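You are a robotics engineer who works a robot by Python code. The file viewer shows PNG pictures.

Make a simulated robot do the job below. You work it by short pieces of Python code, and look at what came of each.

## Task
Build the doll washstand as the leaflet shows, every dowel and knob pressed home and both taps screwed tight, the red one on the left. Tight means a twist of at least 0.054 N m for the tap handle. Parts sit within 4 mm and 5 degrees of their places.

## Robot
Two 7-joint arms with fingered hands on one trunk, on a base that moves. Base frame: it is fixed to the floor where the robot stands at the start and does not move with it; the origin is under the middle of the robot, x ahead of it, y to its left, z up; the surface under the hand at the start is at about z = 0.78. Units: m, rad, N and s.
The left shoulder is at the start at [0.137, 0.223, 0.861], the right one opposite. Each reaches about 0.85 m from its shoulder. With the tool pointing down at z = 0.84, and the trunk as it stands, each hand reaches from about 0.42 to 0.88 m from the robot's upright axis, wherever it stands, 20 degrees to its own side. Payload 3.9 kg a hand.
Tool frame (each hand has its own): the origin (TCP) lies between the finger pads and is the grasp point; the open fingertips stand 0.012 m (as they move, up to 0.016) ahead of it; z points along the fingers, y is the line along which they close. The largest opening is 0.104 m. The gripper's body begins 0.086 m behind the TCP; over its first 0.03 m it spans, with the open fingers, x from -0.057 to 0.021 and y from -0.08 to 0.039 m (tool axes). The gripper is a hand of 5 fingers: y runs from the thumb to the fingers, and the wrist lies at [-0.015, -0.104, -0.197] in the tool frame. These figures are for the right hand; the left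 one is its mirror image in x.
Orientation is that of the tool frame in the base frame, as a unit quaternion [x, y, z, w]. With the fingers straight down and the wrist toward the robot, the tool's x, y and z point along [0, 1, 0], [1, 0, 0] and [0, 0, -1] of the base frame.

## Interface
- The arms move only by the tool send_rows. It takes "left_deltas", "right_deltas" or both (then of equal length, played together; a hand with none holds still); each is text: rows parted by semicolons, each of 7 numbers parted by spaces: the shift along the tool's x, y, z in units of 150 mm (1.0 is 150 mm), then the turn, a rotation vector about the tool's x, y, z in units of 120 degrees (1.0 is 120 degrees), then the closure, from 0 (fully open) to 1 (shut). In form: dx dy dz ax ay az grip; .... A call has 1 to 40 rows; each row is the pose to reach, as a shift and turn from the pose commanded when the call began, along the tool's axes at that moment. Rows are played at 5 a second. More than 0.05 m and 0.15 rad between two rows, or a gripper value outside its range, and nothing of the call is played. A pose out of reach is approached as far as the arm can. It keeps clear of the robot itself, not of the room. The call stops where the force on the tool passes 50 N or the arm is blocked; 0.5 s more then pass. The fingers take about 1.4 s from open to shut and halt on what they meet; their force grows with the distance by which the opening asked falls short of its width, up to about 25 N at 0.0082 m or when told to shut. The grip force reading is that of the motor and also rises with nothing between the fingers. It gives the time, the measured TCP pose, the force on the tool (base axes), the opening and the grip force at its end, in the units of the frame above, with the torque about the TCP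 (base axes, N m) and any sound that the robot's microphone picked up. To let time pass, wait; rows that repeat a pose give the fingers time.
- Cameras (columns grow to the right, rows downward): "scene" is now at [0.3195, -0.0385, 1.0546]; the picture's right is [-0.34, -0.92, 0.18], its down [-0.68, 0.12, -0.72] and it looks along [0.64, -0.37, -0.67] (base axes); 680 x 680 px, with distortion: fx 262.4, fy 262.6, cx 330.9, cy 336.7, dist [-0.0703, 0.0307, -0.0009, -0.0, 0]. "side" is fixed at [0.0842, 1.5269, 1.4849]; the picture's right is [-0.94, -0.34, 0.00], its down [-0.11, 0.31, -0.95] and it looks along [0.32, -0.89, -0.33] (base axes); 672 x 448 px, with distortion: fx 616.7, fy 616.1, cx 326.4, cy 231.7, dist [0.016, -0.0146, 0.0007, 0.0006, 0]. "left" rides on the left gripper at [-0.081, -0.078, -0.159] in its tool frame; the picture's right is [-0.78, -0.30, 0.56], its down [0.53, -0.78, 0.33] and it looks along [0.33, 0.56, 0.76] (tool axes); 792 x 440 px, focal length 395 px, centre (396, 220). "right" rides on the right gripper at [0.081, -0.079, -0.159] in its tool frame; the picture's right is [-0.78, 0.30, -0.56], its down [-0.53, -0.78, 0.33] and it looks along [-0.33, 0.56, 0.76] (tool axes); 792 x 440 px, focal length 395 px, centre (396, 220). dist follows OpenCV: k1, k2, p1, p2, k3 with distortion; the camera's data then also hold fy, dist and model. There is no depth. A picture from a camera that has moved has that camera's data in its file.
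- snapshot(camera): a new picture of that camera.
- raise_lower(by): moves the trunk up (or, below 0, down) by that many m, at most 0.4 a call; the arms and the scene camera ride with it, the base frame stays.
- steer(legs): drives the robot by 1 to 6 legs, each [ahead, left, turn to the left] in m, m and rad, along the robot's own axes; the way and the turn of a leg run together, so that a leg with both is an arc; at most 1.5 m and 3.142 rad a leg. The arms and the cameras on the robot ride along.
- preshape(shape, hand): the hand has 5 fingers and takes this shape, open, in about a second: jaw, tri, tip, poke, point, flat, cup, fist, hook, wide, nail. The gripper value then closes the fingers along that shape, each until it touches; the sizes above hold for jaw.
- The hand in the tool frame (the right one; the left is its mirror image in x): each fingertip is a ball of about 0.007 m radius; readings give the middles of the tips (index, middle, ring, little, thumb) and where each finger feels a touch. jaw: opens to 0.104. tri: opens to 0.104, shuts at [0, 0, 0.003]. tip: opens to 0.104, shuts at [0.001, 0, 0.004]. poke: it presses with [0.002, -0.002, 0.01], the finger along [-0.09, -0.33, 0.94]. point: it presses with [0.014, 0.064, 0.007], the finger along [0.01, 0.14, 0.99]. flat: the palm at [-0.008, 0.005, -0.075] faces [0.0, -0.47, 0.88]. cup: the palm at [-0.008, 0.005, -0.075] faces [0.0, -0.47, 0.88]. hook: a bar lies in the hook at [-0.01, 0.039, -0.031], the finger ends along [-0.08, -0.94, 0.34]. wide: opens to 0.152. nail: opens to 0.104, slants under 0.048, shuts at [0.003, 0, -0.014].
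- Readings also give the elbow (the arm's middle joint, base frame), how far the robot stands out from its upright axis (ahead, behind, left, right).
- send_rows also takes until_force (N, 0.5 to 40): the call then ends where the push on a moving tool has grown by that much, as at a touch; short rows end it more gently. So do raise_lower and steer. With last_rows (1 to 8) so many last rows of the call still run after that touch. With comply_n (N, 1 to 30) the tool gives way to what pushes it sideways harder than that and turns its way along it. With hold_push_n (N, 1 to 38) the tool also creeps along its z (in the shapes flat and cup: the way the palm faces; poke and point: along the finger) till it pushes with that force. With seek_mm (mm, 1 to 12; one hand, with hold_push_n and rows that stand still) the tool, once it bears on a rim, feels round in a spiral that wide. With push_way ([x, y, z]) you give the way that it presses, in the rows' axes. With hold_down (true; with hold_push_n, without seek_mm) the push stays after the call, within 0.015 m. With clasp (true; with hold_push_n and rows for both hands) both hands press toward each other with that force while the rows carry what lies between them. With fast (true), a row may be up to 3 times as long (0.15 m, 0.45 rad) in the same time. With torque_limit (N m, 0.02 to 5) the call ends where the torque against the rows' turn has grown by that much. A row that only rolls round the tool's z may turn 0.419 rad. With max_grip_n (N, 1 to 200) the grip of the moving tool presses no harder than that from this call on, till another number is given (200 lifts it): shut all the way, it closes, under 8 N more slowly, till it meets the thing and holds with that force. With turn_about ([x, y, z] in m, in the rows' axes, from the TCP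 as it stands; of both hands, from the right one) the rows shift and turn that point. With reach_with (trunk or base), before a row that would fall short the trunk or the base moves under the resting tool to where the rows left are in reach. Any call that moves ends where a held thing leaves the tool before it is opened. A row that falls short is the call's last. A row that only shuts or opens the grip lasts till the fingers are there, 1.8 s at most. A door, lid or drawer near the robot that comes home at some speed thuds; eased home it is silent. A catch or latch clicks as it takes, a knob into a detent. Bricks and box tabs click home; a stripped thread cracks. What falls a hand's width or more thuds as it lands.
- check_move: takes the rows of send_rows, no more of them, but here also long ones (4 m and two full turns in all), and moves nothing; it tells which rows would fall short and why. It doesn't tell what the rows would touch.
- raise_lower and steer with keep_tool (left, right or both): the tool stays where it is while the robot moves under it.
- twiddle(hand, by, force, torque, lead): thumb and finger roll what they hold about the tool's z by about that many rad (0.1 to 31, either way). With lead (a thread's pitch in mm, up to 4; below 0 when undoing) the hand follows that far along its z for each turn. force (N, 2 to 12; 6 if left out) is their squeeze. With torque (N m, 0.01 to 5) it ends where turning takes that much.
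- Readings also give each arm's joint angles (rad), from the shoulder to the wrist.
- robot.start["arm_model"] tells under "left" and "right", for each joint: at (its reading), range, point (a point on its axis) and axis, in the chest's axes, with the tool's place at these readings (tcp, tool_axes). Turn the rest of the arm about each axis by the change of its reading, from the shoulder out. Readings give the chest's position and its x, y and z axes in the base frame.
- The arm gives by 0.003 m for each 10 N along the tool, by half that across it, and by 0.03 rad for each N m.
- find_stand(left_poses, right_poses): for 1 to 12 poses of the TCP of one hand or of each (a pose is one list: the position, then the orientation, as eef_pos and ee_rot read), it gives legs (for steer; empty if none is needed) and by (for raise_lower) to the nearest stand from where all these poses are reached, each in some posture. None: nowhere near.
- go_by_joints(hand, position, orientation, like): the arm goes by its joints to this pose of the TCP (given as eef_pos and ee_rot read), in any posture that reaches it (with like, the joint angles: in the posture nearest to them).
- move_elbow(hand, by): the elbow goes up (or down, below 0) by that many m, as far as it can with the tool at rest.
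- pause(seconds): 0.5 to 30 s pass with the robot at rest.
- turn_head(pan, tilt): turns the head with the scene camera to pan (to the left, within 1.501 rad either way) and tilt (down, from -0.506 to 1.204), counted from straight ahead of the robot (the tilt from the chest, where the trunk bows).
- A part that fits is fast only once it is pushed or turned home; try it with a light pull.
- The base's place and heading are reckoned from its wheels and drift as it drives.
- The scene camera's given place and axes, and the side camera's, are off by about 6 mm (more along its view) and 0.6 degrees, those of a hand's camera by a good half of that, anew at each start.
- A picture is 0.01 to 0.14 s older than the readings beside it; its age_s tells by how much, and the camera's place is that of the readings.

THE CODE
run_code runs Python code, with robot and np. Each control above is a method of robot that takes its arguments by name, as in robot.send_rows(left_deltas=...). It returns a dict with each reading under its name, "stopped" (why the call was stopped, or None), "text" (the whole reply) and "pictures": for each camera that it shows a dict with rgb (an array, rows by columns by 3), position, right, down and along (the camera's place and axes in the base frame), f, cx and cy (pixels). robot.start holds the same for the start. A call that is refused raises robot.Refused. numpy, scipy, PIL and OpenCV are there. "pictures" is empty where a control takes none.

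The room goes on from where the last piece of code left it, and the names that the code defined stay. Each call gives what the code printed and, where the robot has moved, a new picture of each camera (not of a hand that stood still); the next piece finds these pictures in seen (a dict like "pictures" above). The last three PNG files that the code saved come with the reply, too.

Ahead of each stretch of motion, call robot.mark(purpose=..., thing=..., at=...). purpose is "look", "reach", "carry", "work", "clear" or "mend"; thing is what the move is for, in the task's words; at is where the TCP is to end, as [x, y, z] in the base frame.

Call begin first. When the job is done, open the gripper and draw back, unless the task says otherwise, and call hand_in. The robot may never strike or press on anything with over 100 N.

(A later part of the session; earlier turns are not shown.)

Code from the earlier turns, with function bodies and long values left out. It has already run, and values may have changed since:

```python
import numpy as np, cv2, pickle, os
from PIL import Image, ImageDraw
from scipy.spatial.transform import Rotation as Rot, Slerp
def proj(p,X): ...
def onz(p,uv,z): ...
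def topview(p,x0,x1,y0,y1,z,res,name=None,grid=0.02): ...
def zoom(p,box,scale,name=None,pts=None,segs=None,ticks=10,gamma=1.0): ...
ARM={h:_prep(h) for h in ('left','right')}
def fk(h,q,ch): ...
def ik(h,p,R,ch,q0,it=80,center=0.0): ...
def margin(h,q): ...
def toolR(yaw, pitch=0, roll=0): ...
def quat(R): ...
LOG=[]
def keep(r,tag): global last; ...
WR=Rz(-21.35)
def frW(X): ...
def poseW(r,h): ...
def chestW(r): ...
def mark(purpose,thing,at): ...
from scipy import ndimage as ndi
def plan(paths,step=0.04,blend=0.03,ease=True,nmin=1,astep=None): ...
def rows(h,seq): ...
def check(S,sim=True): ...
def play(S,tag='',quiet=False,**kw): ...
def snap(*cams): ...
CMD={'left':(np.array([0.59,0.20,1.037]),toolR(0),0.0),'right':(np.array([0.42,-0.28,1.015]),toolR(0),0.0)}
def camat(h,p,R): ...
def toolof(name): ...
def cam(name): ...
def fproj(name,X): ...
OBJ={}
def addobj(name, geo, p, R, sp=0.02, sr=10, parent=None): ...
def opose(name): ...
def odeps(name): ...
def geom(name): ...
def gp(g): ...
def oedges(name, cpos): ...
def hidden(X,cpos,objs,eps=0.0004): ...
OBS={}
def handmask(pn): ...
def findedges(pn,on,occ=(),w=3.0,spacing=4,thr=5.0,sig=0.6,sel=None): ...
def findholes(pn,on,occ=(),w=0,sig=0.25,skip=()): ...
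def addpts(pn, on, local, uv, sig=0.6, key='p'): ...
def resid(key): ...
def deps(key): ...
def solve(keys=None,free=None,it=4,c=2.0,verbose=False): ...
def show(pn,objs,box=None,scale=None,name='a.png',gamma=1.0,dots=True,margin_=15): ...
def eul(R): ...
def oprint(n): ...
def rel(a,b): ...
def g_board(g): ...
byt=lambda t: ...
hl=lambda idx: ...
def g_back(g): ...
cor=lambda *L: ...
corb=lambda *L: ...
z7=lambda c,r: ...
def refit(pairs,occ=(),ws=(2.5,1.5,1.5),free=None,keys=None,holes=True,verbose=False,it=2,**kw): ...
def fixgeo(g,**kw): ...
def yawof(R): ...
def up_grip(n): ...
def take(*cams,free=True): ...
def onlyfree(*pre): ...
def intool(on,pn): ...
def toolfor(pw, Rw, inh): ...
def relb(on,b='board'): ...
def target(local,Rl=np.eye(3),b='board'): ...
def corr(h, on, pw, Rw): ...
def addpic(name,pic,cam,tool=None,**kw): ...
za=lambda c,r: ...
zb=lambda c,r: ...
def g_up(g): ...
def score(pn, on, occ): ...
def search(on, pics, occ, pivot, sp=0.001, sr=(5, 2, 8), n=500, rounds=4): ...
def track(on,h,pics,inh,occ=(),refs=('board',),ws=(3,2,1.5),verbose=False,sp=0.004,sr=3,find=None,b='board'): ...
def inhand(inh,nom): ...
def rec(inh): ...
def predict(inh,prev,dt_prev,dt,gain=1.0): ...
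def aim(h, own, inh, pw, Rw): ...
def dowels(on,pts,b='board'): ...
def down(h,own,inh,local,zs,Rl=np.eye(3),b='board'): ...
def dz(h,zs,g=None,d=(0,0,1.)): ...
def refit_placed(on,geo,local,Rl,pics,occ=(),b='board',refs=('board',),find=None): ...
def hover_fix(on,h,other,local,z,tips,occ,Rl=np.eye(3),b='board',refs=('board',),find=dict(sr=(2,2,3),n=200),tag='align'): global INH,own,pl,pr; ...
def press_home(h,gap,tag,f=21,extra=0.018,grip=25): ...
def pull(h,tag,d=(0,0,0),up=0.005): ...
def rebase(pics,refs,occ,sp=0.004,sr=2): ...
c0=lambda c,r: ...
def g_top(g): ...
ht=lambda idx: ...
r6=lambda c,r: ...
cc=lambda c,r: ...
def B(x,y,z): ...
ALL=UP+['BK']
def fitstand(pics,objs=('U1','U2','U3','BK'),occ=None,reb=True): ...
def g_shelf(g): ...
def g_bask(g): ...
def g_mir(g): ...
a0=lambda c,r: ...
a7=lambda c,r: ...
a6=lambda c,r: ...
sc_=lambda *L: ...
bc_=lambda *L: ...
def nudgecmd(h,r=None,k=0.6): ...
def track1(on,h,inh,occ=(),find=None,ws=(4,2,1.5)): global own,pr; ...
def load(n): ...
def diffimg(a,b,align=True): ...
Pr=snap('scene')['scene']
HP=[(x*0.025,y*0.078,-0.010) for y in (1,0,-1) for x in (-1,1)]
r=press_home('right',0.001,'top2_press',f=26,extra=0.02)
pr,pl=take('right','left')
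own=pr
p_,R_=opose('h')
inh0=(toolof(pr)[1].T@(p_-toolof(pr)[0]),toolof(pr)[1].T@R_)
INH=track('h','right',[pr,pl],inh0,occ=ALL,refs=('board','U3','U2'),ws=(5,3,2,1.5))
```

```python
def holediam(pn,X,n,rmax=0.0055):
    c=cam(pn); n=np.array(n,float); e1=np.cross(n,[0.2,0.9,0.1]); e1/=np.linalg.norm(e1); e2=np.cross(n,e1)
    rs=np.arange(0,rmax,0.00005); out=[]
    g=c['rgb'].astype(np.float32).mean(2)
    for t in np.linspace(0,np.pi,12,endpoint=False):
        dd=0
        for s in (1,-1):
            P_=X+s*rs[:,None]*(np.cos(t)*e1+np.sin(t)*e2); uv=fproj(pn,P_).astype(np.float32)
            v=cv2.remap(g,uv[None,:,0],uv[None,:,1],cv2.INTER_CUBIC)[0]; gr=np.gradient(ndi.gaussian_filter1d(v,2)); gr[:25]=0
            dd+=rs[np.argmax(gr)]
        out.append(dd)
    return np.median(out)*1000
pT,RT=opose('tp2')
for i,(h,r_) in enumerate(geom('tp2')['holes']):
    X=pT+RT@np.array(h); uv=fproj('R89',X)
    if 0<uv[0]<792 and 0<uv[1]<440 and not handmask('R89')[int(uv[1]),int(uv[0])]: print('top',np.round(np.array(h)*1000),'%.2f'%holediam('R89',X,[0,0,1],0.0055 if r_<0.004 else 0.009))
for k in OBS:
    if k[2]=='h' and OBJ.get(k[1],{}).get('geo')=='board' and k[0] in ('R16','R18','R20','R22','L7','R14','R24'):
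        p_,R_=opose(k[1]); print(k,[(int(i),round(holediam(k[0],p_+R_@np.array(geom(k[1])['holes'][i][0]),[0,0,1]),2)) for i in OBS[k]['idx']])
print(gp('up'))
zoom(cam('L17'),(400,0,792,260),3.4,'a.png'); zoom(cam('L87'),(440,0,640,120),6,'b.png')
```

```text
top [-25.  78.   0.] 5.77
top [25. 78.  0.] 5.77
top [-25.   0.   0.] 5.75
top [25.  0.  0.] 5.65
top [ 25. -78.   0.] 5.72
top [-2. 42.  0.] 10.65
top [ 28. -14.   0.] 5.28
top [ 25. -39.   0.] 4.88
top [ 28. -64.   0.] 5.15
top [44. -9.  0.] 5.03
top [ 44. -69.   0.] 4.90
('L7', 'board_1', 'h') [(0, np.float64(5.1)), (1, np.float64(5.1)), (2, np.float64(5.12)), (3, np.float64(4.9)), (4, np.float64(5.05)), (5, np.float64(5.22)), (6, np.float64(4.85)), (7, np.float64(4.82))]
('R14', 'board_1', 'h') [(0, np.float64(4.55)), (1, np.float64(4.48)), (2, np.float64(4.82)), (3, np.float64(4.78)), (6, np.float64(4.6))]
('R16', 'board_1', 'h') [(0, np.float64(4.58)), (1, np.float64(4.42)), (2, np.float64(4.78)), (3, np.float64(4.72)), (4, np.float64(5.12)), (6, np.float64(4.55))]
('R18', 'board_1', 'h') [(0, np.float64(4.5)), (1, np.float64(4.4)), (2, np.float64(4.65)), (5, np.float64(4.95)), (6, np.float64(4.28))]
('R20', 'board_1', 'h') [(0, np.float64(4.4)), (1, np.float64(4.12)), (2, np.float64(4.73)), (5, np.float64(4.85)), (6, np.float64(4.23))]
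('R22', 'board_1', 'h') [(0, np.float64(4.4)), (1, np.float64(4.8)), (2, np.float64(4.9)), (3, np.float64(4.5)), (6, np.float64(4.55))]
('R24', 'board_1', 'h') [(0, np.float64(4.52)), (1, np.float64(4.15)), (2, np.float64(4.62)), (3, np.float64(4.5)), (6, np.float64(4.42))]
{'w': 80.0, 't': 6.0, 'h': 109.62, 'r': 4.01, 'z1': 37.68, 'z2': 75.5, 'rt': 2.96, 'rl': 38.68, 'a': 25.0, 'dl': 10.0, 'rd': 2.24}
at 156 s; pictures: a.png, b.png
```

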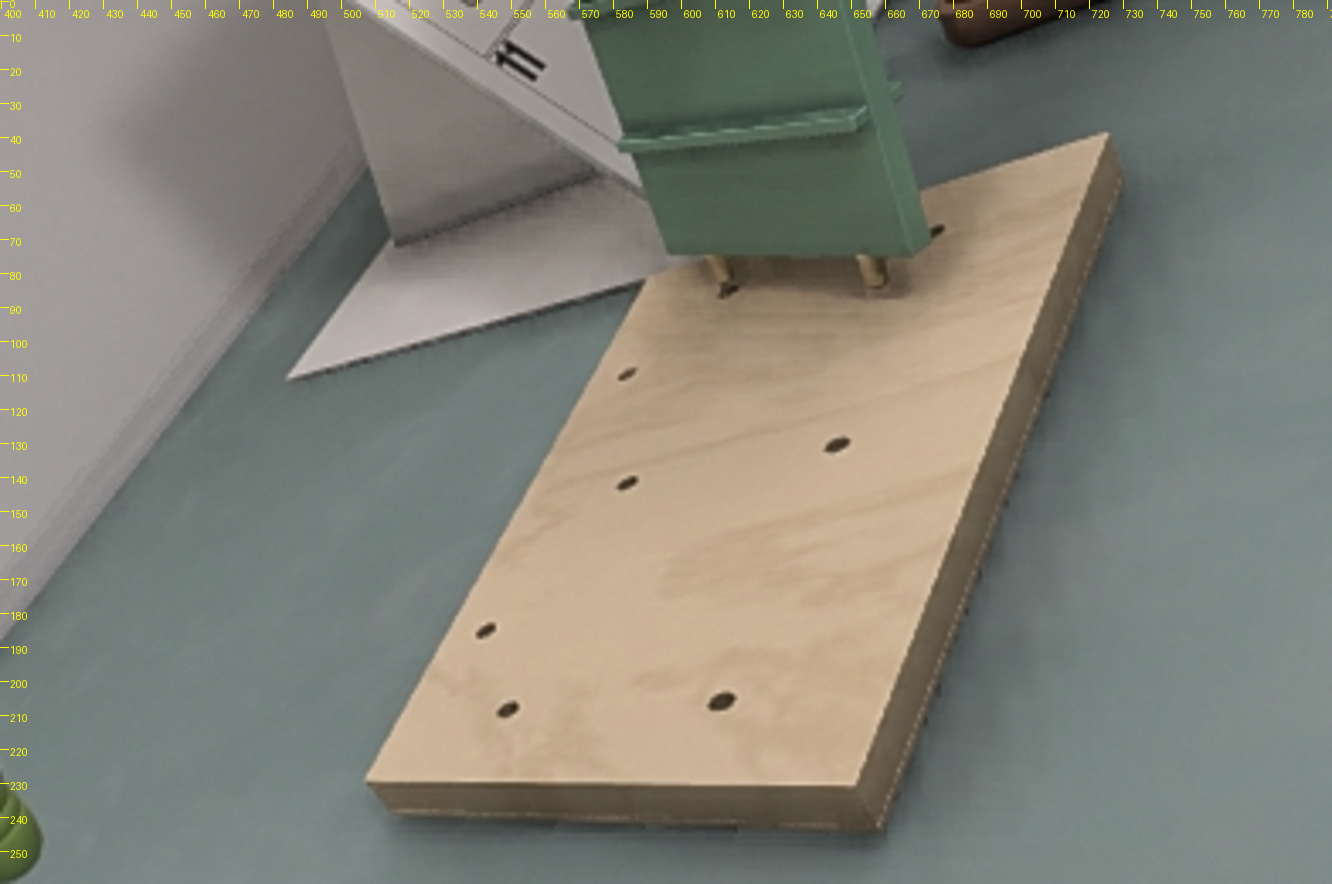

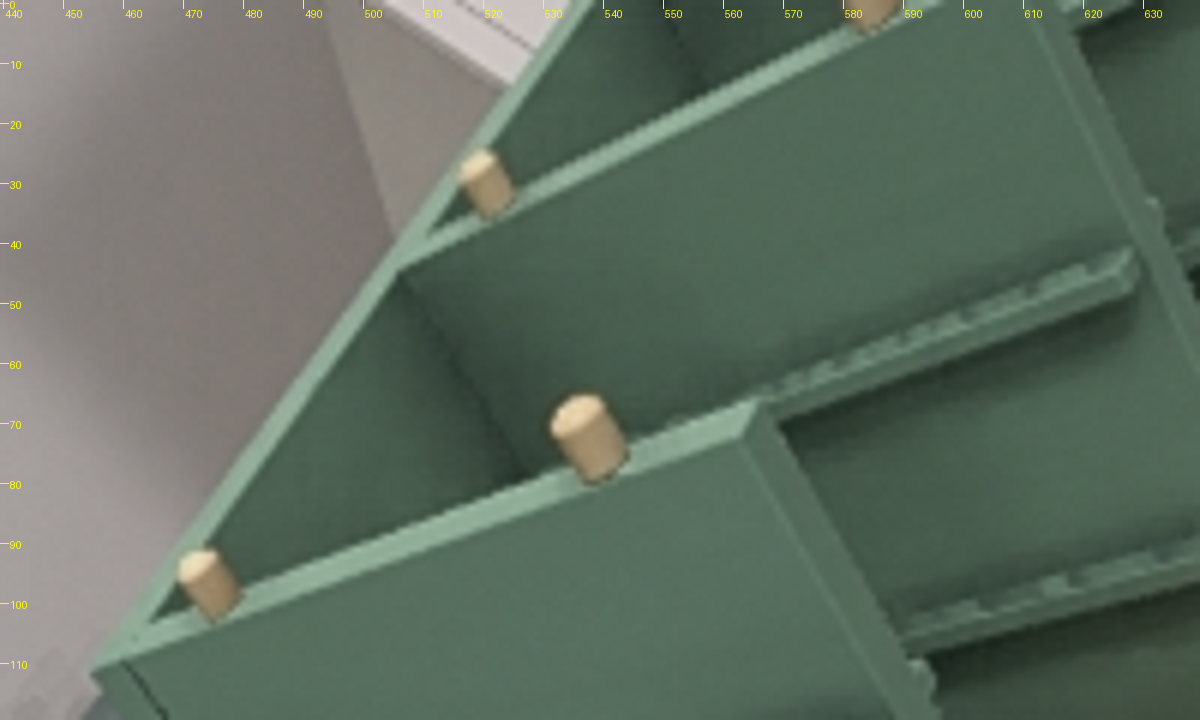

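```python
addobj('TOP','top',*rel('h','board'),0.001,0.5,parent='board'); ALL.append('TOP'); print(ALL)
MASKR=cv2.dilate(handmask(pr).astype(np.uint8),np.ones((9,9),np.uint8))>0
Image.fromarray((MASKR*255).astype(np.uint8)).save('a.png')
gx,gy=np.meshgrid(np.arange(-0.7,0.35,0.05),np.arange(-0.68,-0.1,0.05)); FL=np.c_[gx.ravel(),gy.ravel(),np.zeros(gx.size)]
def cover(h,p,R,X,mask):
    c=camat(h,p,R); uv=proj(c,X); ok=(uv[:,0]>5)&(uv[:,0]<787)&(uv[:,1]>5)&(uv[:,1]<435)
    ui=np.clip(uv.astype(int),0,[791,439]); return ok&~mask[ui[:,1],ui[:,0]]
ch=chestW(last); q0=np.array(last['right_joint angles']); res=[]
for yaw in range(-150,31,30):
  for pit in (0,-15,-30,-45):
    for rol in (-30,-15,0,15,30):
      for p in ([0.2,-0.45,0.85],[0.12,-0.48,0.8],[0.25,-0.42,0.88]):
        R=toolR(yaw,pit,rol); cv=cover('right',np.array(p),R,FL,MASKR).mean()
        if cv>0.7: res.append((cv,yaw,pit,rol,p))
res.sort(key=lambda t:-t[0]); print(len(res))
out=[]
for cv,yaw,pit,rol,p in res[:60]:
    R=toolR(yaw,pit,rol); q=q0.copy(); p0,R0,_=CMD['right']; rvv=Rot.from_matrix(R0.T@R).as_rotvec(); em=0; ymin=0
    for t in np.linspace(0.1,1,10):
        q,e,pts=ik('right',p0+(np.array(p)-p0)*t,R0@Rot.from_rotvec(rvv*t).as_matrix(),ch,q,it=20); em=max(em,e); ymin=min(ymin,pts[3][1])
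    if em<2e-3: print('%.2f'%cv,yaw,pit,rol,p,'rot %.0f'%np.degrees(np.linalg.norm(rvv)),'m %.2f'%margin('right',q).min(),np.round(q,2),'elb',np.round(pts[3],2),'wr',np.round(pts[5],2))
```

```text
['U1', 'U2', 'U3', 'BK', 'TOP']
101
0.96 -60 -45 -15 [0.2, -0.45, 0.85] rot 73 m 0.37 [ 1.23  1.93 -1.21  2.14  1.71 -1.62  1.1 ] elb [-0.03 -0.54  1.11] wr [ 0.26 -0.49  1.06]
0.94 -60 -45 -15 [0.25, -0.42, 0.88] rot 73 m 0.19 [ 1.3   1.73 -1.1   2.09  1.75 -1.81  1.26] elb [ 0.02 -0.55  1.08] wr [ 0.31 -0.46  1.09]
0.93 -60 -45 -15 [0.12, -0.48, 0.8] rot 73 m 0.33 [ 1.11  2.15 -1.45  2.19  1.63 -1.3   0.91] elb [-0.08 -0.51  1.16] wr [ 0.18 -0.52  1.01]
0.91 -120 -30 -30 [0.25, -0.42, 0.88] rot 120 m 0.00 [ 1.45  1.69 -1.24  2.04  1.85 -2.01  2.22] elb [ 0.04 -0.55  1.07] wr [ 0.32 -0.46  1.09]
0.90 -150 -15 -30 [0.2, -0.45, 0.85] rot 151 m 0.04 [ 1.37  1.82 -1.33  2.04  1.89 -1.97  2.65] elb [-0.01 -0.55  1.09] wr [ 0.29 -0.5   1.05]
0.89 -90 -30 -30 [0.2, -0.45, 0.85] rot 93 m 0.09 [ 1.36  1.8  -1.29  2.19  1.59 -1.92  1.67] elb [ 0.   -0.55  1.09] wr [ 0.29 -0.45  1.06]
0.89 -150 -15 -15 [0.2, -0.45, 0.85] rot 152 m 0.00 [ 1.72  1.88 -1.56  2.23  1.73 -2.    2.88] elb [-0.03 -0.54  1.06] wr [ 0.26 -0.46  1.06]
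0.89 -120 -30 -30 [0.2, -0.45, 0.85] rot 120 m 0.17 [ 1.29  1.88 -1.26  2.1   1.78 -1.84  2.04] elb [-0.02 -0.54  1.1 ] wr [ 0.27 -0.49  1.06]
0.88 -60 -45 -30 [0.25, -0.42, 0.88] rot 72 m 0.00 [ 2.68  1.54 -2.49  2.06  1.67 -2.01  1.21] elb [ 0.08 -0.55  1.07] wr [ 0.35 -0.42  1.08]
0.88 -150 -30 -15 [0.2, -0.45, 0.85] rot 151 m 0.26 [ 1.26  2.11 -1.27  2.25  1.84 -1.55  2.62] elb [-0.08 -0.51  1.14] wr [ 0.21 -0.48  1.07]
0.88 -30 -45 -15 [0.2, -0.45, 0.85] rot 54 m 0.30 [ 1.32  1.85 -1.25  2.22  1.59 -1.69  0.73] elb [-0.01 -0.54  1.1 ] wr [ 0.27 -0.45  1.06]
0.88 -150 -30 -15 [0.25, -0.42, 0.88] rot 151 m 0.17 [ 1.39  1.9  -1.18  2.22  1.89 -1.74  2.84] elb [-0.03 -0.54  1.1 ] wr [ 0.26 -0.46  1.1 ]
0.88 -30 -45 -15 [0.25, -0.42, 0.88] rot 54 m 0.13 [ 1.41  1.64 -1.17  2.14  1.64 -1.88  0.86] elb [ 0.05 -0.55  1.07] wr [ 0.32 -0.42  1.09]
0.88 -30 -45 0 [0.12, -0.48, 0.8] rot 56 m 0.34 [ 1.14  2.2  -1.48  2.18  1.71 -1.18  0.47] elb [-0.09 -0.5   1.16] wr [ 0.17 -0.53  1.01]
0.87 -150 -15 -15 [0.12, -0.48, 0.8] rot 152 m 0.22 [ 1.48  2.15 -1.62  2.29  1.55 -1.73  2.64] elb [-0.11 -0.51  1.1 ] wr [ 0.18 -0.49  1.01]
0.86 -150 -30 -15 [0.12, -0.48, 0.8] rot 151 m 0.24 [ 1.08  2.33 -1.51  2.26  1.76 -1.2   2.34] elb [-0.12 -0.47  1.19] wr [ 0.13 -0.52  1.02]
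0.86 0 -45 0 [0.12, -0.48, 0.8] rot 45 m 0.26 [ 1.18  2.14 -1.47  2.26  1.59 -1.25  0.12] elb [-0.09 -0.51  1.15] wr [ 0.19 -0.49  1.01]
0.86 -120 -30 -30 [0.12, -0.48, 0.8] rot 120 m 0.36 [ 1.02  2.12 -1.39  2.15  1.71 -1.46  1.82] elb [-0.06 -0.51  1.16] wr [ 0.19 -0.52  1.01]
0.86 30 -45 15 [0.12, -0.48, 0.8] rot 51 m 0.33 [ 1.16  2.08 -1.45  2.18  1.73 -1.31 -0.29] elb [-0.07 -0.52  1.14] wr [ 0.2  -0.51  1.01]
0.85 -30 -45 0 [0.2, -0.45, 0.85] rot 56 m 0.37 [ 1.24  1.98 -1.24  2.14  1.76 -1.48  0.7 ] elb [-0.05 -0.53  1.12] wr [ 0.25 -0.5   1.06]
0.85 -120 -15 -15 [0.2, -0.45, 0.85] rot 123 m 0.03 [ 1.58  1.86 -1.45  2.33  1.55 -1.98  2.44] elb [-0.02 -0.54  1.08] wr [ 0.26 -0.42  1.06]
0.85 -90 -30 -15 [0.12, -0.48, 0.8] rot 95 m 0.19 [ 1.11  2.26 -1.47  2.33  1.47 -1.26  1.56] elb [-0.1  -0.49  1.17] wr [ 0.16 -0.49  1.02]
0.85 -30 -45 -15 [0.12, -0.48, 0.8] rot 54 m 0.22 [ 1.18  2.11 -1.46  2.29  1.47 -1.35  0.57] elb [-0.08 -0.51  1.14] wr [ 0.19 -0.48  1.01]
0.85 0 -45 0 [0.2, -0.45, 0.85] rot 45 m 0.32 [ 1.31  1.9  -1.25  2.2   1.68 -1.57  0.31] elb [-0.03 -0.54  1.1 ] wr [ 0.27 -0.46  1.06]
0.84 -30 -45 0 [0.25, -0.42, 0.88] rot 56 m 0.34 [ 1.31  1.78 -1.12  2.1   1.78 -1.66  0.87] elb [ 0.01 -0.55  1.09] wr [ 0.3  -0.47  1.09]
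0.84 30 -45 15 [0.2, -0.45, 0.85] rot 51 m 0.40 [ 1.28  1.84 -1.24  2.12  1.79 -1.59 -0.07] elb [-0.01 -0.54  1.1 ] wr [ 0.28 -0.48  1.06]
0.84 -150 -15 -30 [0.12, -0.48, 0.8] rot 151 m 0.21 [ 1.4   2.05 -1.6   2.1   1.72 -1.8   2.43] elb [-0.07 -0.52  1.1 ] wr [ 0.21 -0.53  1.  ]
0.84 30 -45 15 [0.25, -0.42, 0.88] rot 51 m 0.25 [ 1.37  1.64 -1.16  2.05  1.82 -1.75  0.09] elb [ 0.05 -0.55  1.07] wr [ 0.33 -0.45  1.09]
0.83 -90 -45 -30 [0.2, -0.45, 0.85] rot 94 m 0.25 [ 1.17  1.86 -1.18  2.04  1.79 -1.76  1.42] elb [-0.01 -0.54  1.11] wr [ 0.29 -0.5   1.05]
0.83 -90 -45 -30 [0.25, -0.42, 0.88] rot 94 m 0.07 [ 1.25  1.67 -1.08  1.99  1.83 -1.94  1.59] elb [ 0.04 -0.55  1.08] wr [ 0.34 -0.47  1.08]
0.83 -150 -30 -30 [0.2, -0.45, 0.85] rot 148 m 0.33 [ 1.2   2.01 -1.26  2.07  1.97 -1.67  2.39] elb [-0.05 -0.53  1.13] wr [ 0.24 -0.52  1.06]
0.83 -60 -45 -30 [0.2, -0.45, 0.85] rot 72 m 0.14 [ 1.29  1.76 -1.24  2.14  1.6  -1.86  1.09] elb [ 0.02 -0.55  1.09] wr [ 0.3  -0.45  1.05]
0.83 0 -45 15 [0.12, -0.48, 0.8] rot 48 m 0.41 [ 1.13  2.15 -1.49  2.09  1.87 -1.19  0.01] elb [-0.08 -0.51  1.15] wr [ 0.18 -0.55  1.01]
0.82 30 -45 0 [0.25, -0.42, 0.88] rot 51 m 0.22 [ 1.47  1.63 -1.21  2.21  1.66 -1.78  0.07] elb [ 0.05 -0.55  1.07] wr [ 0.31 -0.4   1.09]
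0.81 -90 -30 -30 [0.12, -0.48, 0.8] rot 93 m 0.25 [ 1.1   2.07 -1.4   2.27  1.47 -1.54  1.53] elb [-0.06 -0.52  1.15] wr [ 0.21 -0.48  1.01]
0.81 30 -45 30 [0.2, -0.45, 0.85] rot 54 m 0.43 [ 1.18  1.84 -1.22  1.95  1.99 -1.58 -0.08] elb [-0.   -0.54  1.1 ] wr [ 0.29 -0.53  1.04]
0.81 0 -45 0 [0.25, -0.42, 0.88] rot 45 m 0.26 [ 1.39  1.68 -1.16  2.13  1.71 -1.75  0.47] elb [ 0.04 -0.55  1.08] wr [ 0.32 -0.43  1.09]
0.81 30 -45 30 [0.12, -0.48, 0.8] rot 54 m 0.52 [ 1.08  2.03 -1.45  1.99  1.97 -1.34 -0.33] elb [-0.05 -0.53  1.14] wr [ 0.21 -0.56  0.99]
0.80 -90 -30 -15 [0.2, -0.45, 0.85] rot 95 m 0.23 [ 1.21  2.01 -1.19  2.29  1.61 -1.61  1.74] elb [-0.05 -0.53  1.13] wr [ 0.24 -0.46  1.07]
0.80 30 -45 0 [0.2, -0.45, 0.85] rot 51 m 0.22 [ 1.38  1.85 -1.29  2.29  1.6  -1.61 -0.07] elb [-0.02 -0.54  1.09] wr [ 0.26 -0.43  1.06]
0.80 -60 -30 -30 [0.2, -0.45, 0.85] rot 68 m 0.12 [ 1.35  1.78 -1.26  2.32  1.41 -1.89  1.29] elb [ 0.01 -0.55  1.09] wr [ 0.27 -0.41  1.06]
0.79 -150 -30 -30 [0.12, -0.48, 0.8] rot 148 m 0.37 [ 0.99  2.2  -1.46  2.08  1.93 -1.35  2.1 ] elb [-0.08 -0.5   1.18] wr [ 0.16 -0.55  1.01]
0.79 -90 -45 -30 [0.12, -0.48, 0.8] rot 94 m 0.42 [ 1.05  2.07 -1.41  2.09  1.71 -1.45  1.23] elb [-0.06 -0.52  1.15] wr [ 0.21 -0.53  1.  ]
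0.79 0 -45 15 [0.2, -0.45, 0.85] rot 48 m 0.45 [ 1.22  1.95 -1.25  2.06  1.89 -1.45  0.26] elb [-0.04 -0.53  1.12] wr [ 0.26 -0.52  1.06]
0.78 30 -45 0 [0.12, -0.48, 0.8] rot 51 m 0.15 [ 1.23  2.13 -1.49  2.37  1.47 -1.28 -0.25] elb [-0.09 -0.51  1.14] wr [ 0.18 -0.46  1.01]
0.77 30 -45 30 [0.25, -0.42, 0.88] rot 54 m 0.29 [ 1.26  1.66 -1.12  1.9   1.99 -1.72  0.1 ] elb [ 0.04 -0.55  1.08] wr [ 0.34 -0.5   1.07]
at 156 s; pictures: a.png
```

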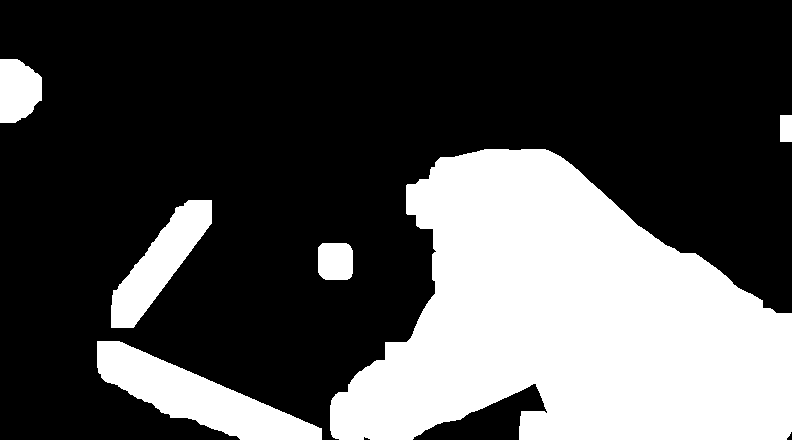

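```python
p0,R0,g0=CMD['right']
mark('clear','marble top',p0+[0,0,0.04])
r=play({'right':[(p0+[0,0,0.001],R0,0.25)]},'top2_open',quiet=True); print(r['right_opening'],r.get('right_touch'),r['right_contact_force'])
Rl=toolR(-60,-45,-15); pk=np.array([0.2,-0.45,0.87])
mark('mend','shelf',pk)
S=plan({'right':[(p0+[0,0,0.05],R0,0.25),(np.array([0.5,-0.15,0.96]),None,0.4),(pk,Rl,0.7)]},step=0.04,blend=0.025)
ok=check(S)
if ok:
    r=play(S,'look_floor')
    prr=take('right'); zoom(cam(prr),(0,0,792,440),1.9,'a.png',ticks=40,gamma=0.7)
```

```text
0.1021 [None, None, None, [-0.0432, 0.0488, -0.0097], None] [1.2, 0.7, 1.1]
right 19 rows; sim err 0.0002 margin 0.21 elbow zmin 1.05 q end [ 1.38  1.92 -1.25  2.14  1.72 -1.74  1.11] elb [-0.03 -0.54  1.1 ]
every row is in reach
t=161.9 stopped=None
  right [ 0.2012 -0.4501  0.8733] yaw -60.50 z [-0.5738  0.455  -0.681 ] F [-0.3  0.2 -0.3] M [ 0.01 -0.02  0.01] open 0.0455 gf 0.1 
     q [1.393, 1.918, -1.239, 2.145, 1.726, -1.77, 1.121] elb [-0.032 -0.54   1.097]
  | right joints allow a turn about the tool's z of: [0.524, -2.443]
  meas-cmd right [ 1.2 -0.1  3.3] [-0.43  0.55  0.2 ]
at 162 s; pictures: scene, right, side, a.png
```

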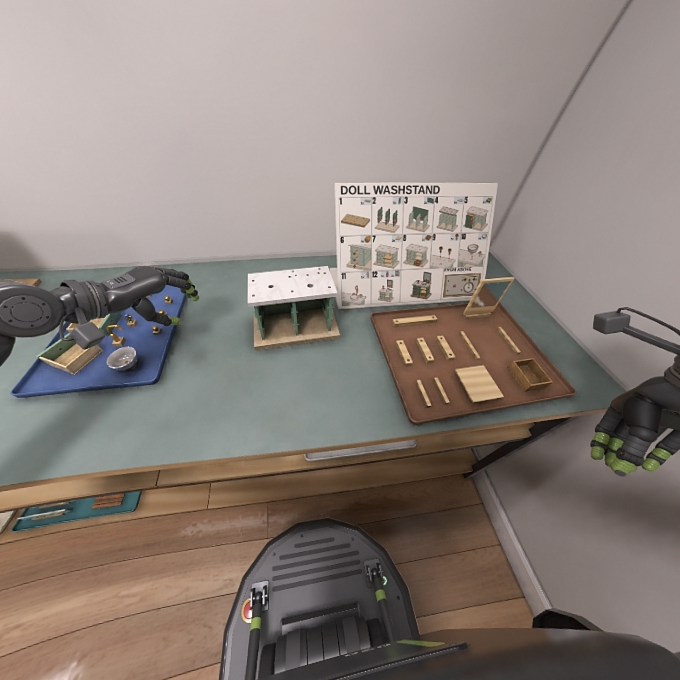

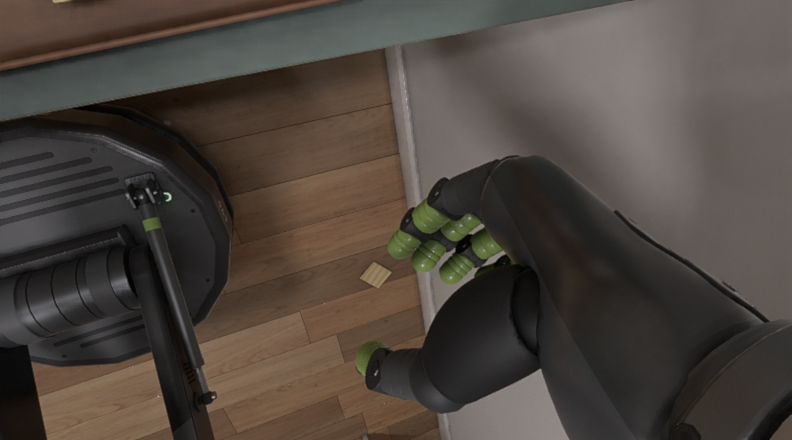

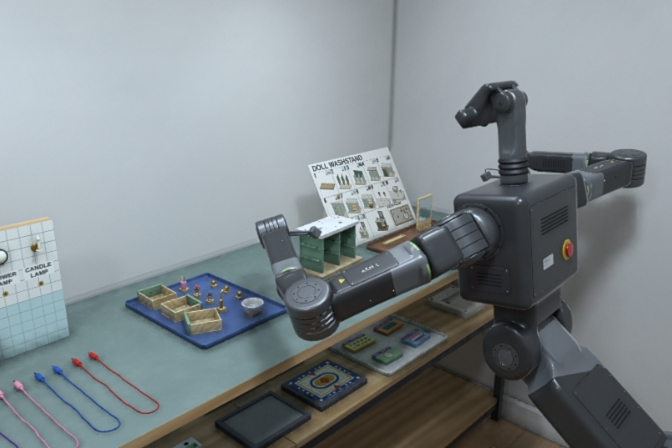

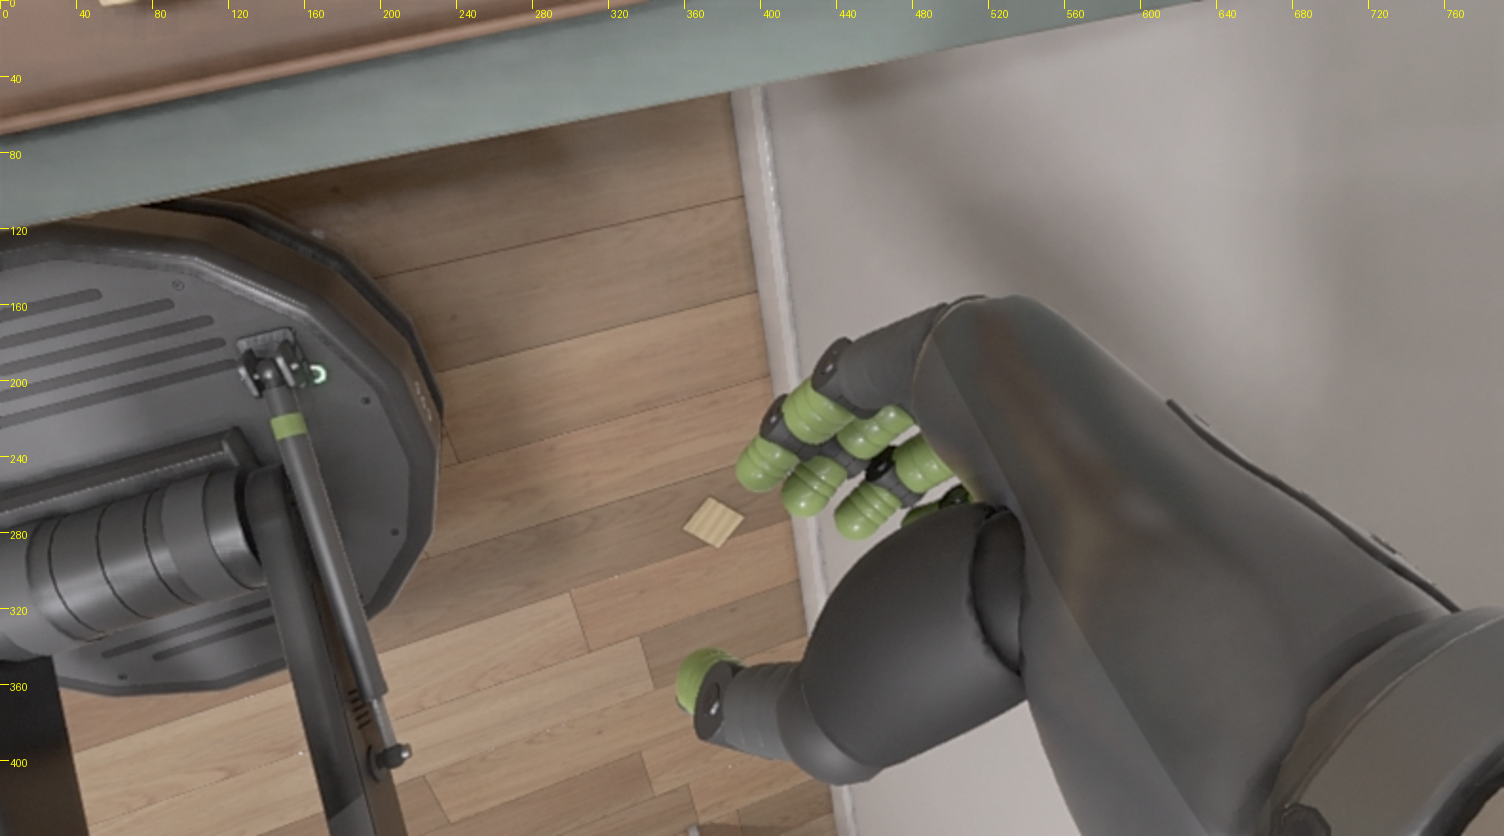

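```python
PF=prr; c=cam(PF)
box=(350,250,400,300); zoom(c,box,16,'a.png',ticks=5)
cs=[(374.0,261.7),(391.0,270.5),(378.0,287.7),(359.3,277.7)]
X=onz(c,cs,0.004); print(X,X.mean(0),[np.linalg.norm(X[i]-X[i-1]) for i in range(4)])
print('skirting',onz(c,[(385,50),(405,200),(420,300),(440,430)],0))
print('cam',c['position'])
topview(c,-1.2,0.4,-0.9,0.5,0.0,0.0015,'b.png',grid=0.1)
zoom(Pr,(540,360,680,680),3.5,'c.png',gamma=0.7)
p=X.mean(0); p[2]=0.012
for nm,R in [('down',toolR(0)),('pitch-14',toolR(0,-14)),('down-90',toolR(-90))]:
    for z in (0.012,0.03,0.08):
        ps=list(frW([p[0],p[1],z]))+list(quat(WR@R))
        print(nm,z,robot.find_stand(right_poses=[ps])['text'][:300].replace('\n',' | '))
```

```text
[[-0.3768 -0.571   0.004 ]
 [-0.4302 -0.6183  0.004 ]
 [-0.4792 -0.5645  0.004 ]
 [-0.4173 -0.514   0.004 ]] [-0.4259 -0.5669  0.004 ] [np.float64(0.06993707571163785), np.float64(0.07139181240612677), np.float64(0.07277366408269036), np.float64(0.07988782261989395)]
skirting [[ 0.2161 -0.7183  0.    ]
 [-0.202  -0.7048  0.    ]
 [-0.5934 -0.6982  0.    ]
 [-1.3401 -0.6877  0.    ]]
cam [ 0.3274 -0.4208  1.0215]
down 0.012 legs: None | by: None
down 0.03 legs: None | by: None
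down 0.08 legs: None | by: None
pitch-14 0.012 legs: None | by: None
pitch-14 0.03 legs: None | by: None
pitch-14 0.08 legs: None | by: None
down-90 0.012 legs: None | by: None
down-90 0.03 legs: None | by: None
down-90 0.08 legs: None | by: None
at 162 s; pictures: scene, side, a.png, b.png, c.png
```

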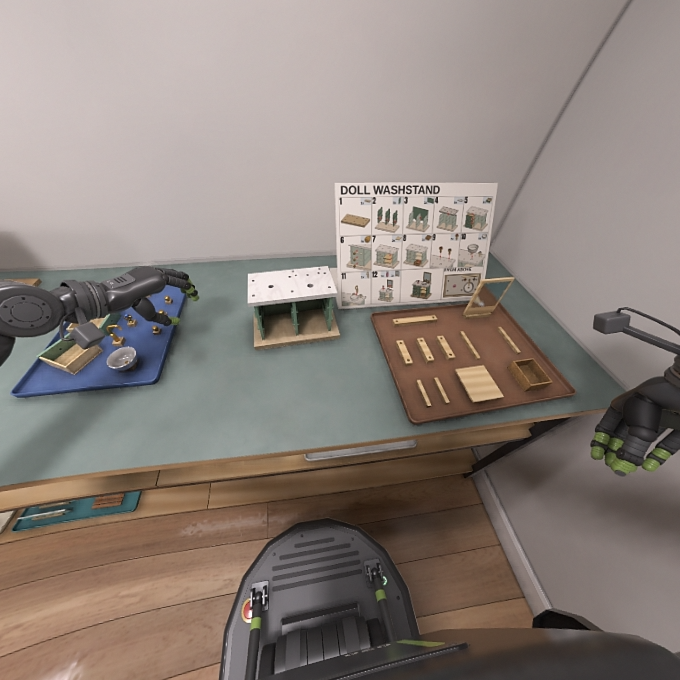

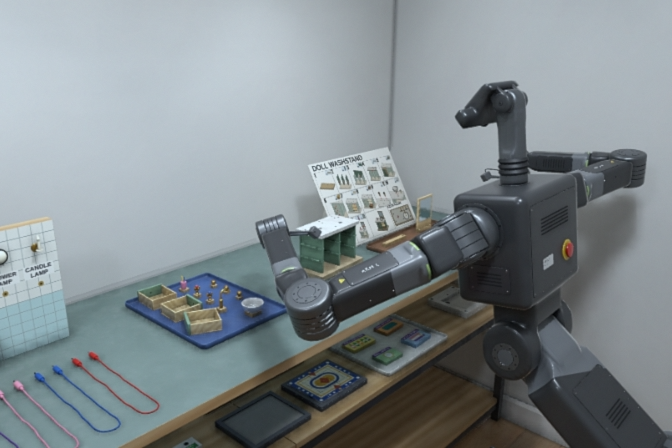

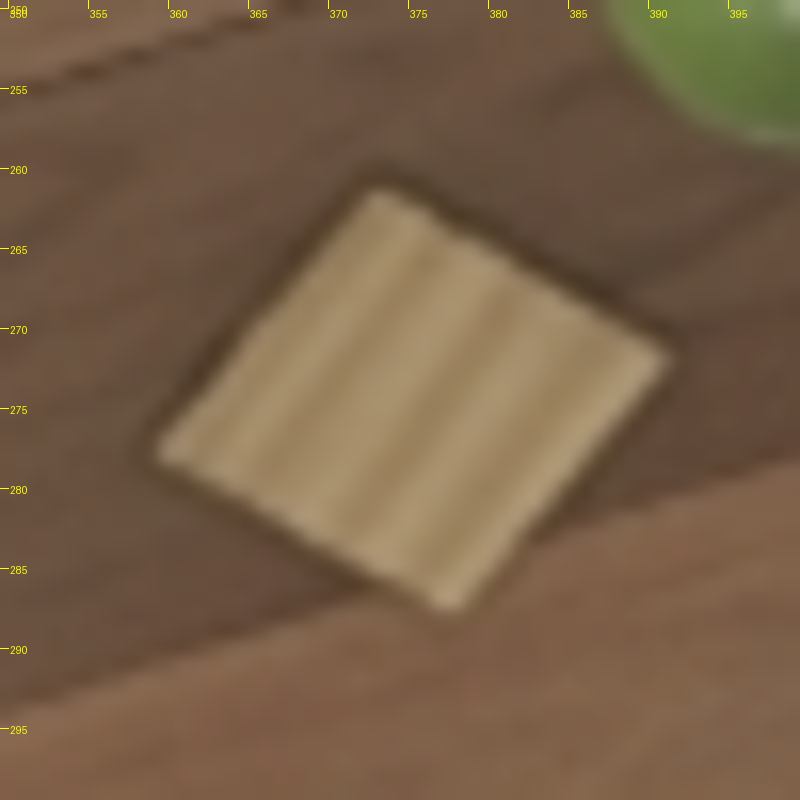

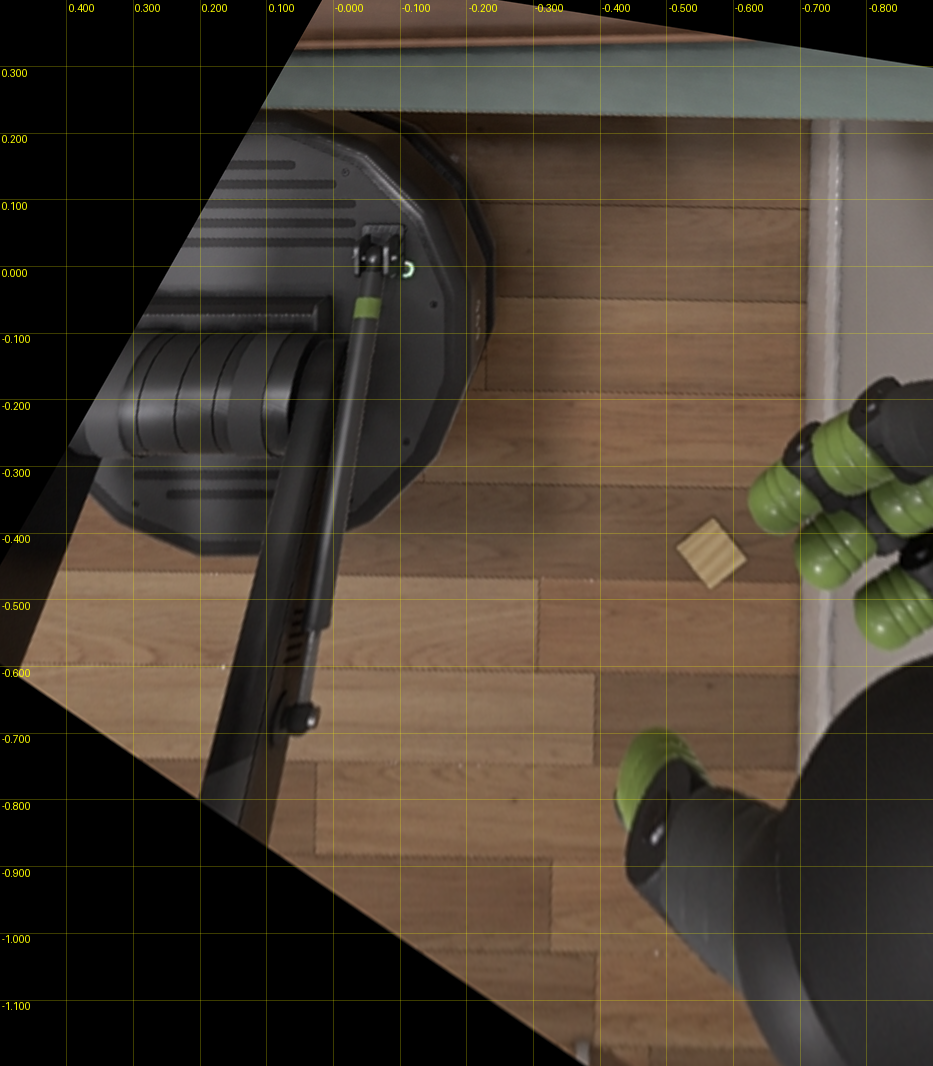

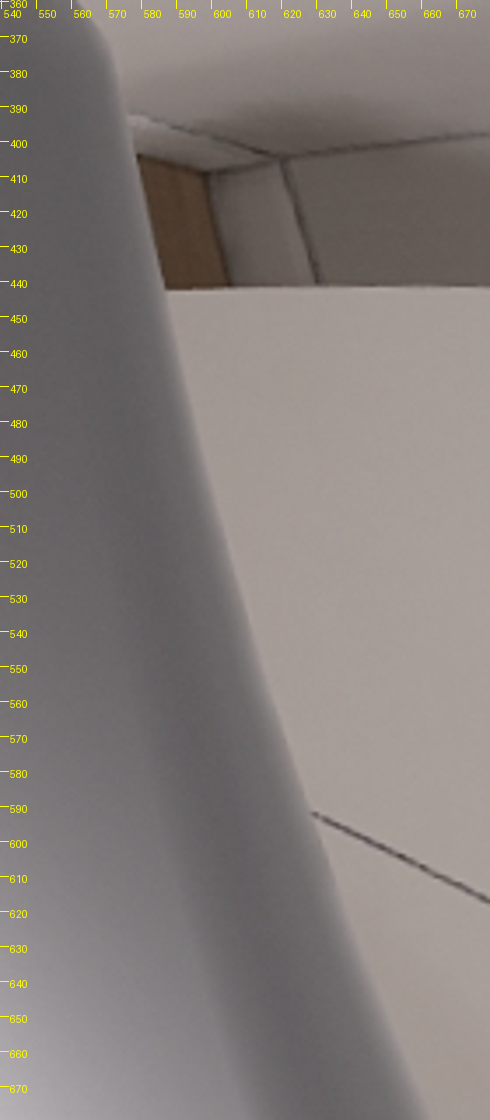

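```python
m=ARM['right']; print(np.round(m['pt'],4)); print(np.round(m['ax'],3)); print(m['tcp'])
for r_ in LOG[:18]:
    if 'chest position' in r_:
        p_,R_=chestW(r_); print(r_['tag'],np.round(p_,4),'pitch %.1f'%np.degrees(np.arcsin(-R_[2,0])),r_.get('trunk travel left (down, up)'))
chI=(np.zeros(3),np.eye(3))
for e in (0.035,0.1,0.2,0.3,0.5):
    q=np.array([0,0.1,0,e,0,0,0.]); p,R,pts,axs=fk('right',q,chI); print(e,np.linalg.norm(pts[5]-pts[1]),np.linalg.norm(pts[6]-pts[1]),R.T@(pts[5]-p),R.T@(pts[6]-p))
def probe(h,p,R,g=0.3,via=()):
    seq=[(np.array(a),b,g) for a,b in via]+[(np.array(p),R,g)]
    t=robot.check_move(**{h+'_deltas':rows(h,seq)})['text']; return ' | '.join(l for l in t.split('\n') if 'fingertips at' not in l)
for z in (0.3,0.2,0.15,0.1,0.06,0.03,0.01):
    print(z,probe('right',[0.16,-0.42,z],toolR(-90,0),via=[([0.15,-0.48,0.6],toolR(-60,-10))]))
```

```text
[[ 0.0372 -0.1531 -0.0002]
 [ 0.0372 -0.2226 -0.0002]
 [-0.0008 -0.2996  0.0477]
 [-0.0834 -0.4713  0.1769]
 [-0.0504 -0.4226  0.2562]
 [ 0.0315 -0.293   0.3933]
 [ 0.0811 -0.293   0.3695]]
[[-0.    -1.     0.   ]
 [-0.784 -0.    -0.621]
 [-0.386 -0.783  0.487]
 [-0.876  0.477  0.073]
 [ 0.398  0.63   0.667]
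 [ 0.274 -0.775  0.569]
 [ 0.901 -0.    -0.434]]
[ 0.2147 -0.2781  0.2658]
drive1 [ 0.1036 -0.002   0.8794] pitch 27.2 [-0.025, 0.366]
head1 [ 0.1034 -0.0021  0.8795] pitch 27.2 [-0.025, 0.366]
shape [ 0.1034 -0.0021  0.8795] pitch 27.2 [-0.025, 0.366]
board_hover [ 0.1053 -0.0021  0.8767] pitch 27.4 [-0.025, 0.366]
board_down [ 0.104  -0.0034  0.8769] pitch 27.4 [-0.025, 0.366]
board_grip [ 0.1035 -0.0033  0.8769] pitch 27.3 [-0.025, 0.366]
board_lift [ 0.1021 -0.0027  0.8785] pitch 27.2 [-0.025, 0.366]
board_carry [ 0.106  -0.0044  0.8755] pitch 27.5 [-0.023, 0.368]
board_down2 [ 0.1054 -0.0042  0.8757] pitch 27.5 [-0.023, 0.368]
board_grip2 [ 0.1044 -0.0028  0.8758] pitch 27.4 [-0.023, 0.368]
board_slide1 [ 0.1063 -0.0027  0.877 ] pitch 27.5 [-0.023, 0.368]
board_slide2 [ 0.1051 -0.0028  0.877 ] pitch 27.4 [-0.023, 0.368]
board_open [ 0.1037 -0.0028  0.8774] pitch 27.4 [-0.023, 0.368]
board_open [ 0.1037 -0.0027  0.8777] pitch 27.3 [-0.023, 0.368]
raise [ 0.0166 -0.0031  1.0655] pitch 9.1 [-0.183, 0.208]
left_park [ 0.0147 -0.0016  1.0643] pitch 9.0 [-0.183, 0.208]
head2 [ 0.0147 -0.0016  1.0643] pitch 9.0 [-0.183, 0.208]
shape [ 0.0147 -0.0016  1.0643] pitch 9.0 [-0.183, 0.208]
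0.035 0.6306241885199573 0.6856286718852614 [-0.0149 -0.1045 -0.1972] [-0.015  -0.0713 -0.1534]
0.1 0.6312334426985249 0.6861749563090485 [-0.0149 -0.1045 -0.1972] [-0.015  -0.0713 -0.1534]
0.2 0.6308710275643084 0.6856029632091911 [-0.0149 -0.1045 -0.1972] [-0.015  -0.0713 -0.1534]
0.3 0.6289342929086287 0.6833205355620359 [-0.0149 -0.1045 -0.1972] [-0.015  -0.0713 -0.1534]
0.5 0.6203612648546849 0.6736516117892796 [-0.0149 -0.1045 -0.1972] [-0.015  -0.0713 -0.1534]
0.3 every row is in reach
0.2 right hand would fall short: row 2 (row 2: the arm is stretched; short by 0.043 m and 0.052 rad; the last pose is in reach with the trunk moved by -0.1 m; with reach_with the robot looks for a place from which the rows are in reach)
0.15 right hand would fall short: row 2 (row 2: the arm is stretched; short by 0.092 m and 0.105 rad; the last pose is in reach with the trunk moved by -0.15 m; with reach_with the robot looks for a place from which the rows are in reach)
0.1 right hand would fall short: row 2 (row 2: the arm is stretched; short by 0.142 m and 0.157 rad; the last pose is in reach with the trunk moved by -0.15 m; with reach_with the robot looks for a place from which the rows are in reach)
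0.06 right hand would fall short: row 2 (row 2: the arm is stretched; short by 0.182 m and 0.192 rad; the last pose is in reach with the trunk moved by -0.15 m; with reach_with the robot looks for a place from which the rows are in reach)
0.03 right hand would fall short: row 2 (row 2: the arm is stretched; short by 0.212 m and 0.209 rad; no clear posture reaches the last pose from here; with reach_with the robot looks for a place from which the rows are in reach)
0.01 right hand would fall short: row 2 (row 2: the arm is stretched; short by 0.232 m and 0.227 rad; no clear posture reaches the last pose from here; with reach_with the robot looks for a place from which the rows are in reach)
at 162 s; pictures: scene, side
```

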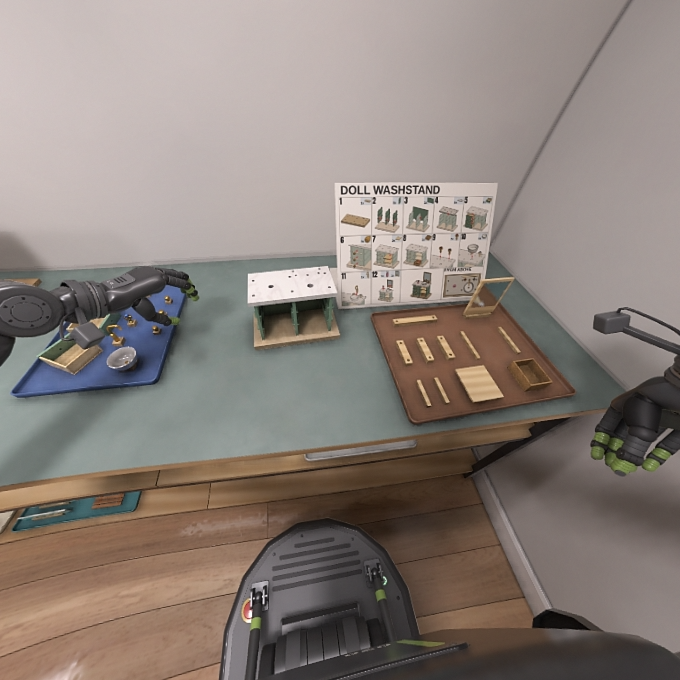

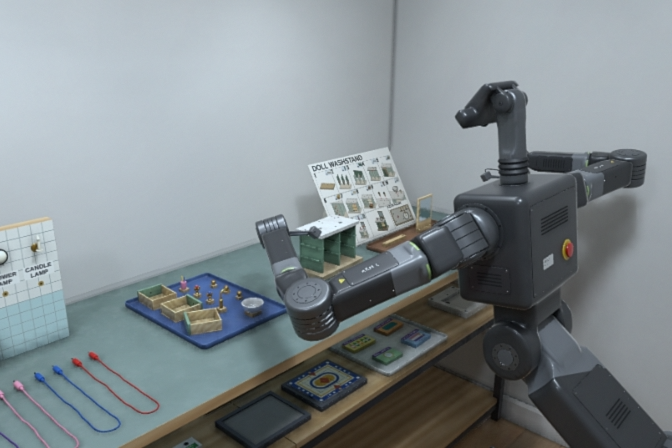

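```python
SH1=X.mean(0)
import glob, json
fs=sorted(glob.glob('pics/*_left.png')); print(fs[:12],len(fs))
ims=[Image.open(f).convert('RGB') for f in fs[:6]]
W=Image.new('RGB',(792*2,440*3))
for i,im in enumerate(ims): W.paste(im,((i%2)*792,(i//2)*440))
W.save('a.png')
zoom(cam('C1'),(0,250,260,470),5,'b.png',ticks=20,gamma=0.85)
PS=snap('side')['side']; zoom(PS,(115,260,300,355),7.5,'c.png',ticks=10,gamma=0.85)
```

```text
['pics/000_left.png', 'pics/001_left.png', 'pics/006_left.png', 'pics/019_left.png', 'pics/022_left.png', 'pics/024_left.png', 'pics/027_left.png', 'pics/030_left.png', 'pics/033_left.png', 'pics/034_left.png', 'pics/038_left.png', 'pics/042_left.png'] 105
at 162 s; pictures: a.png, b.png, c.png
```

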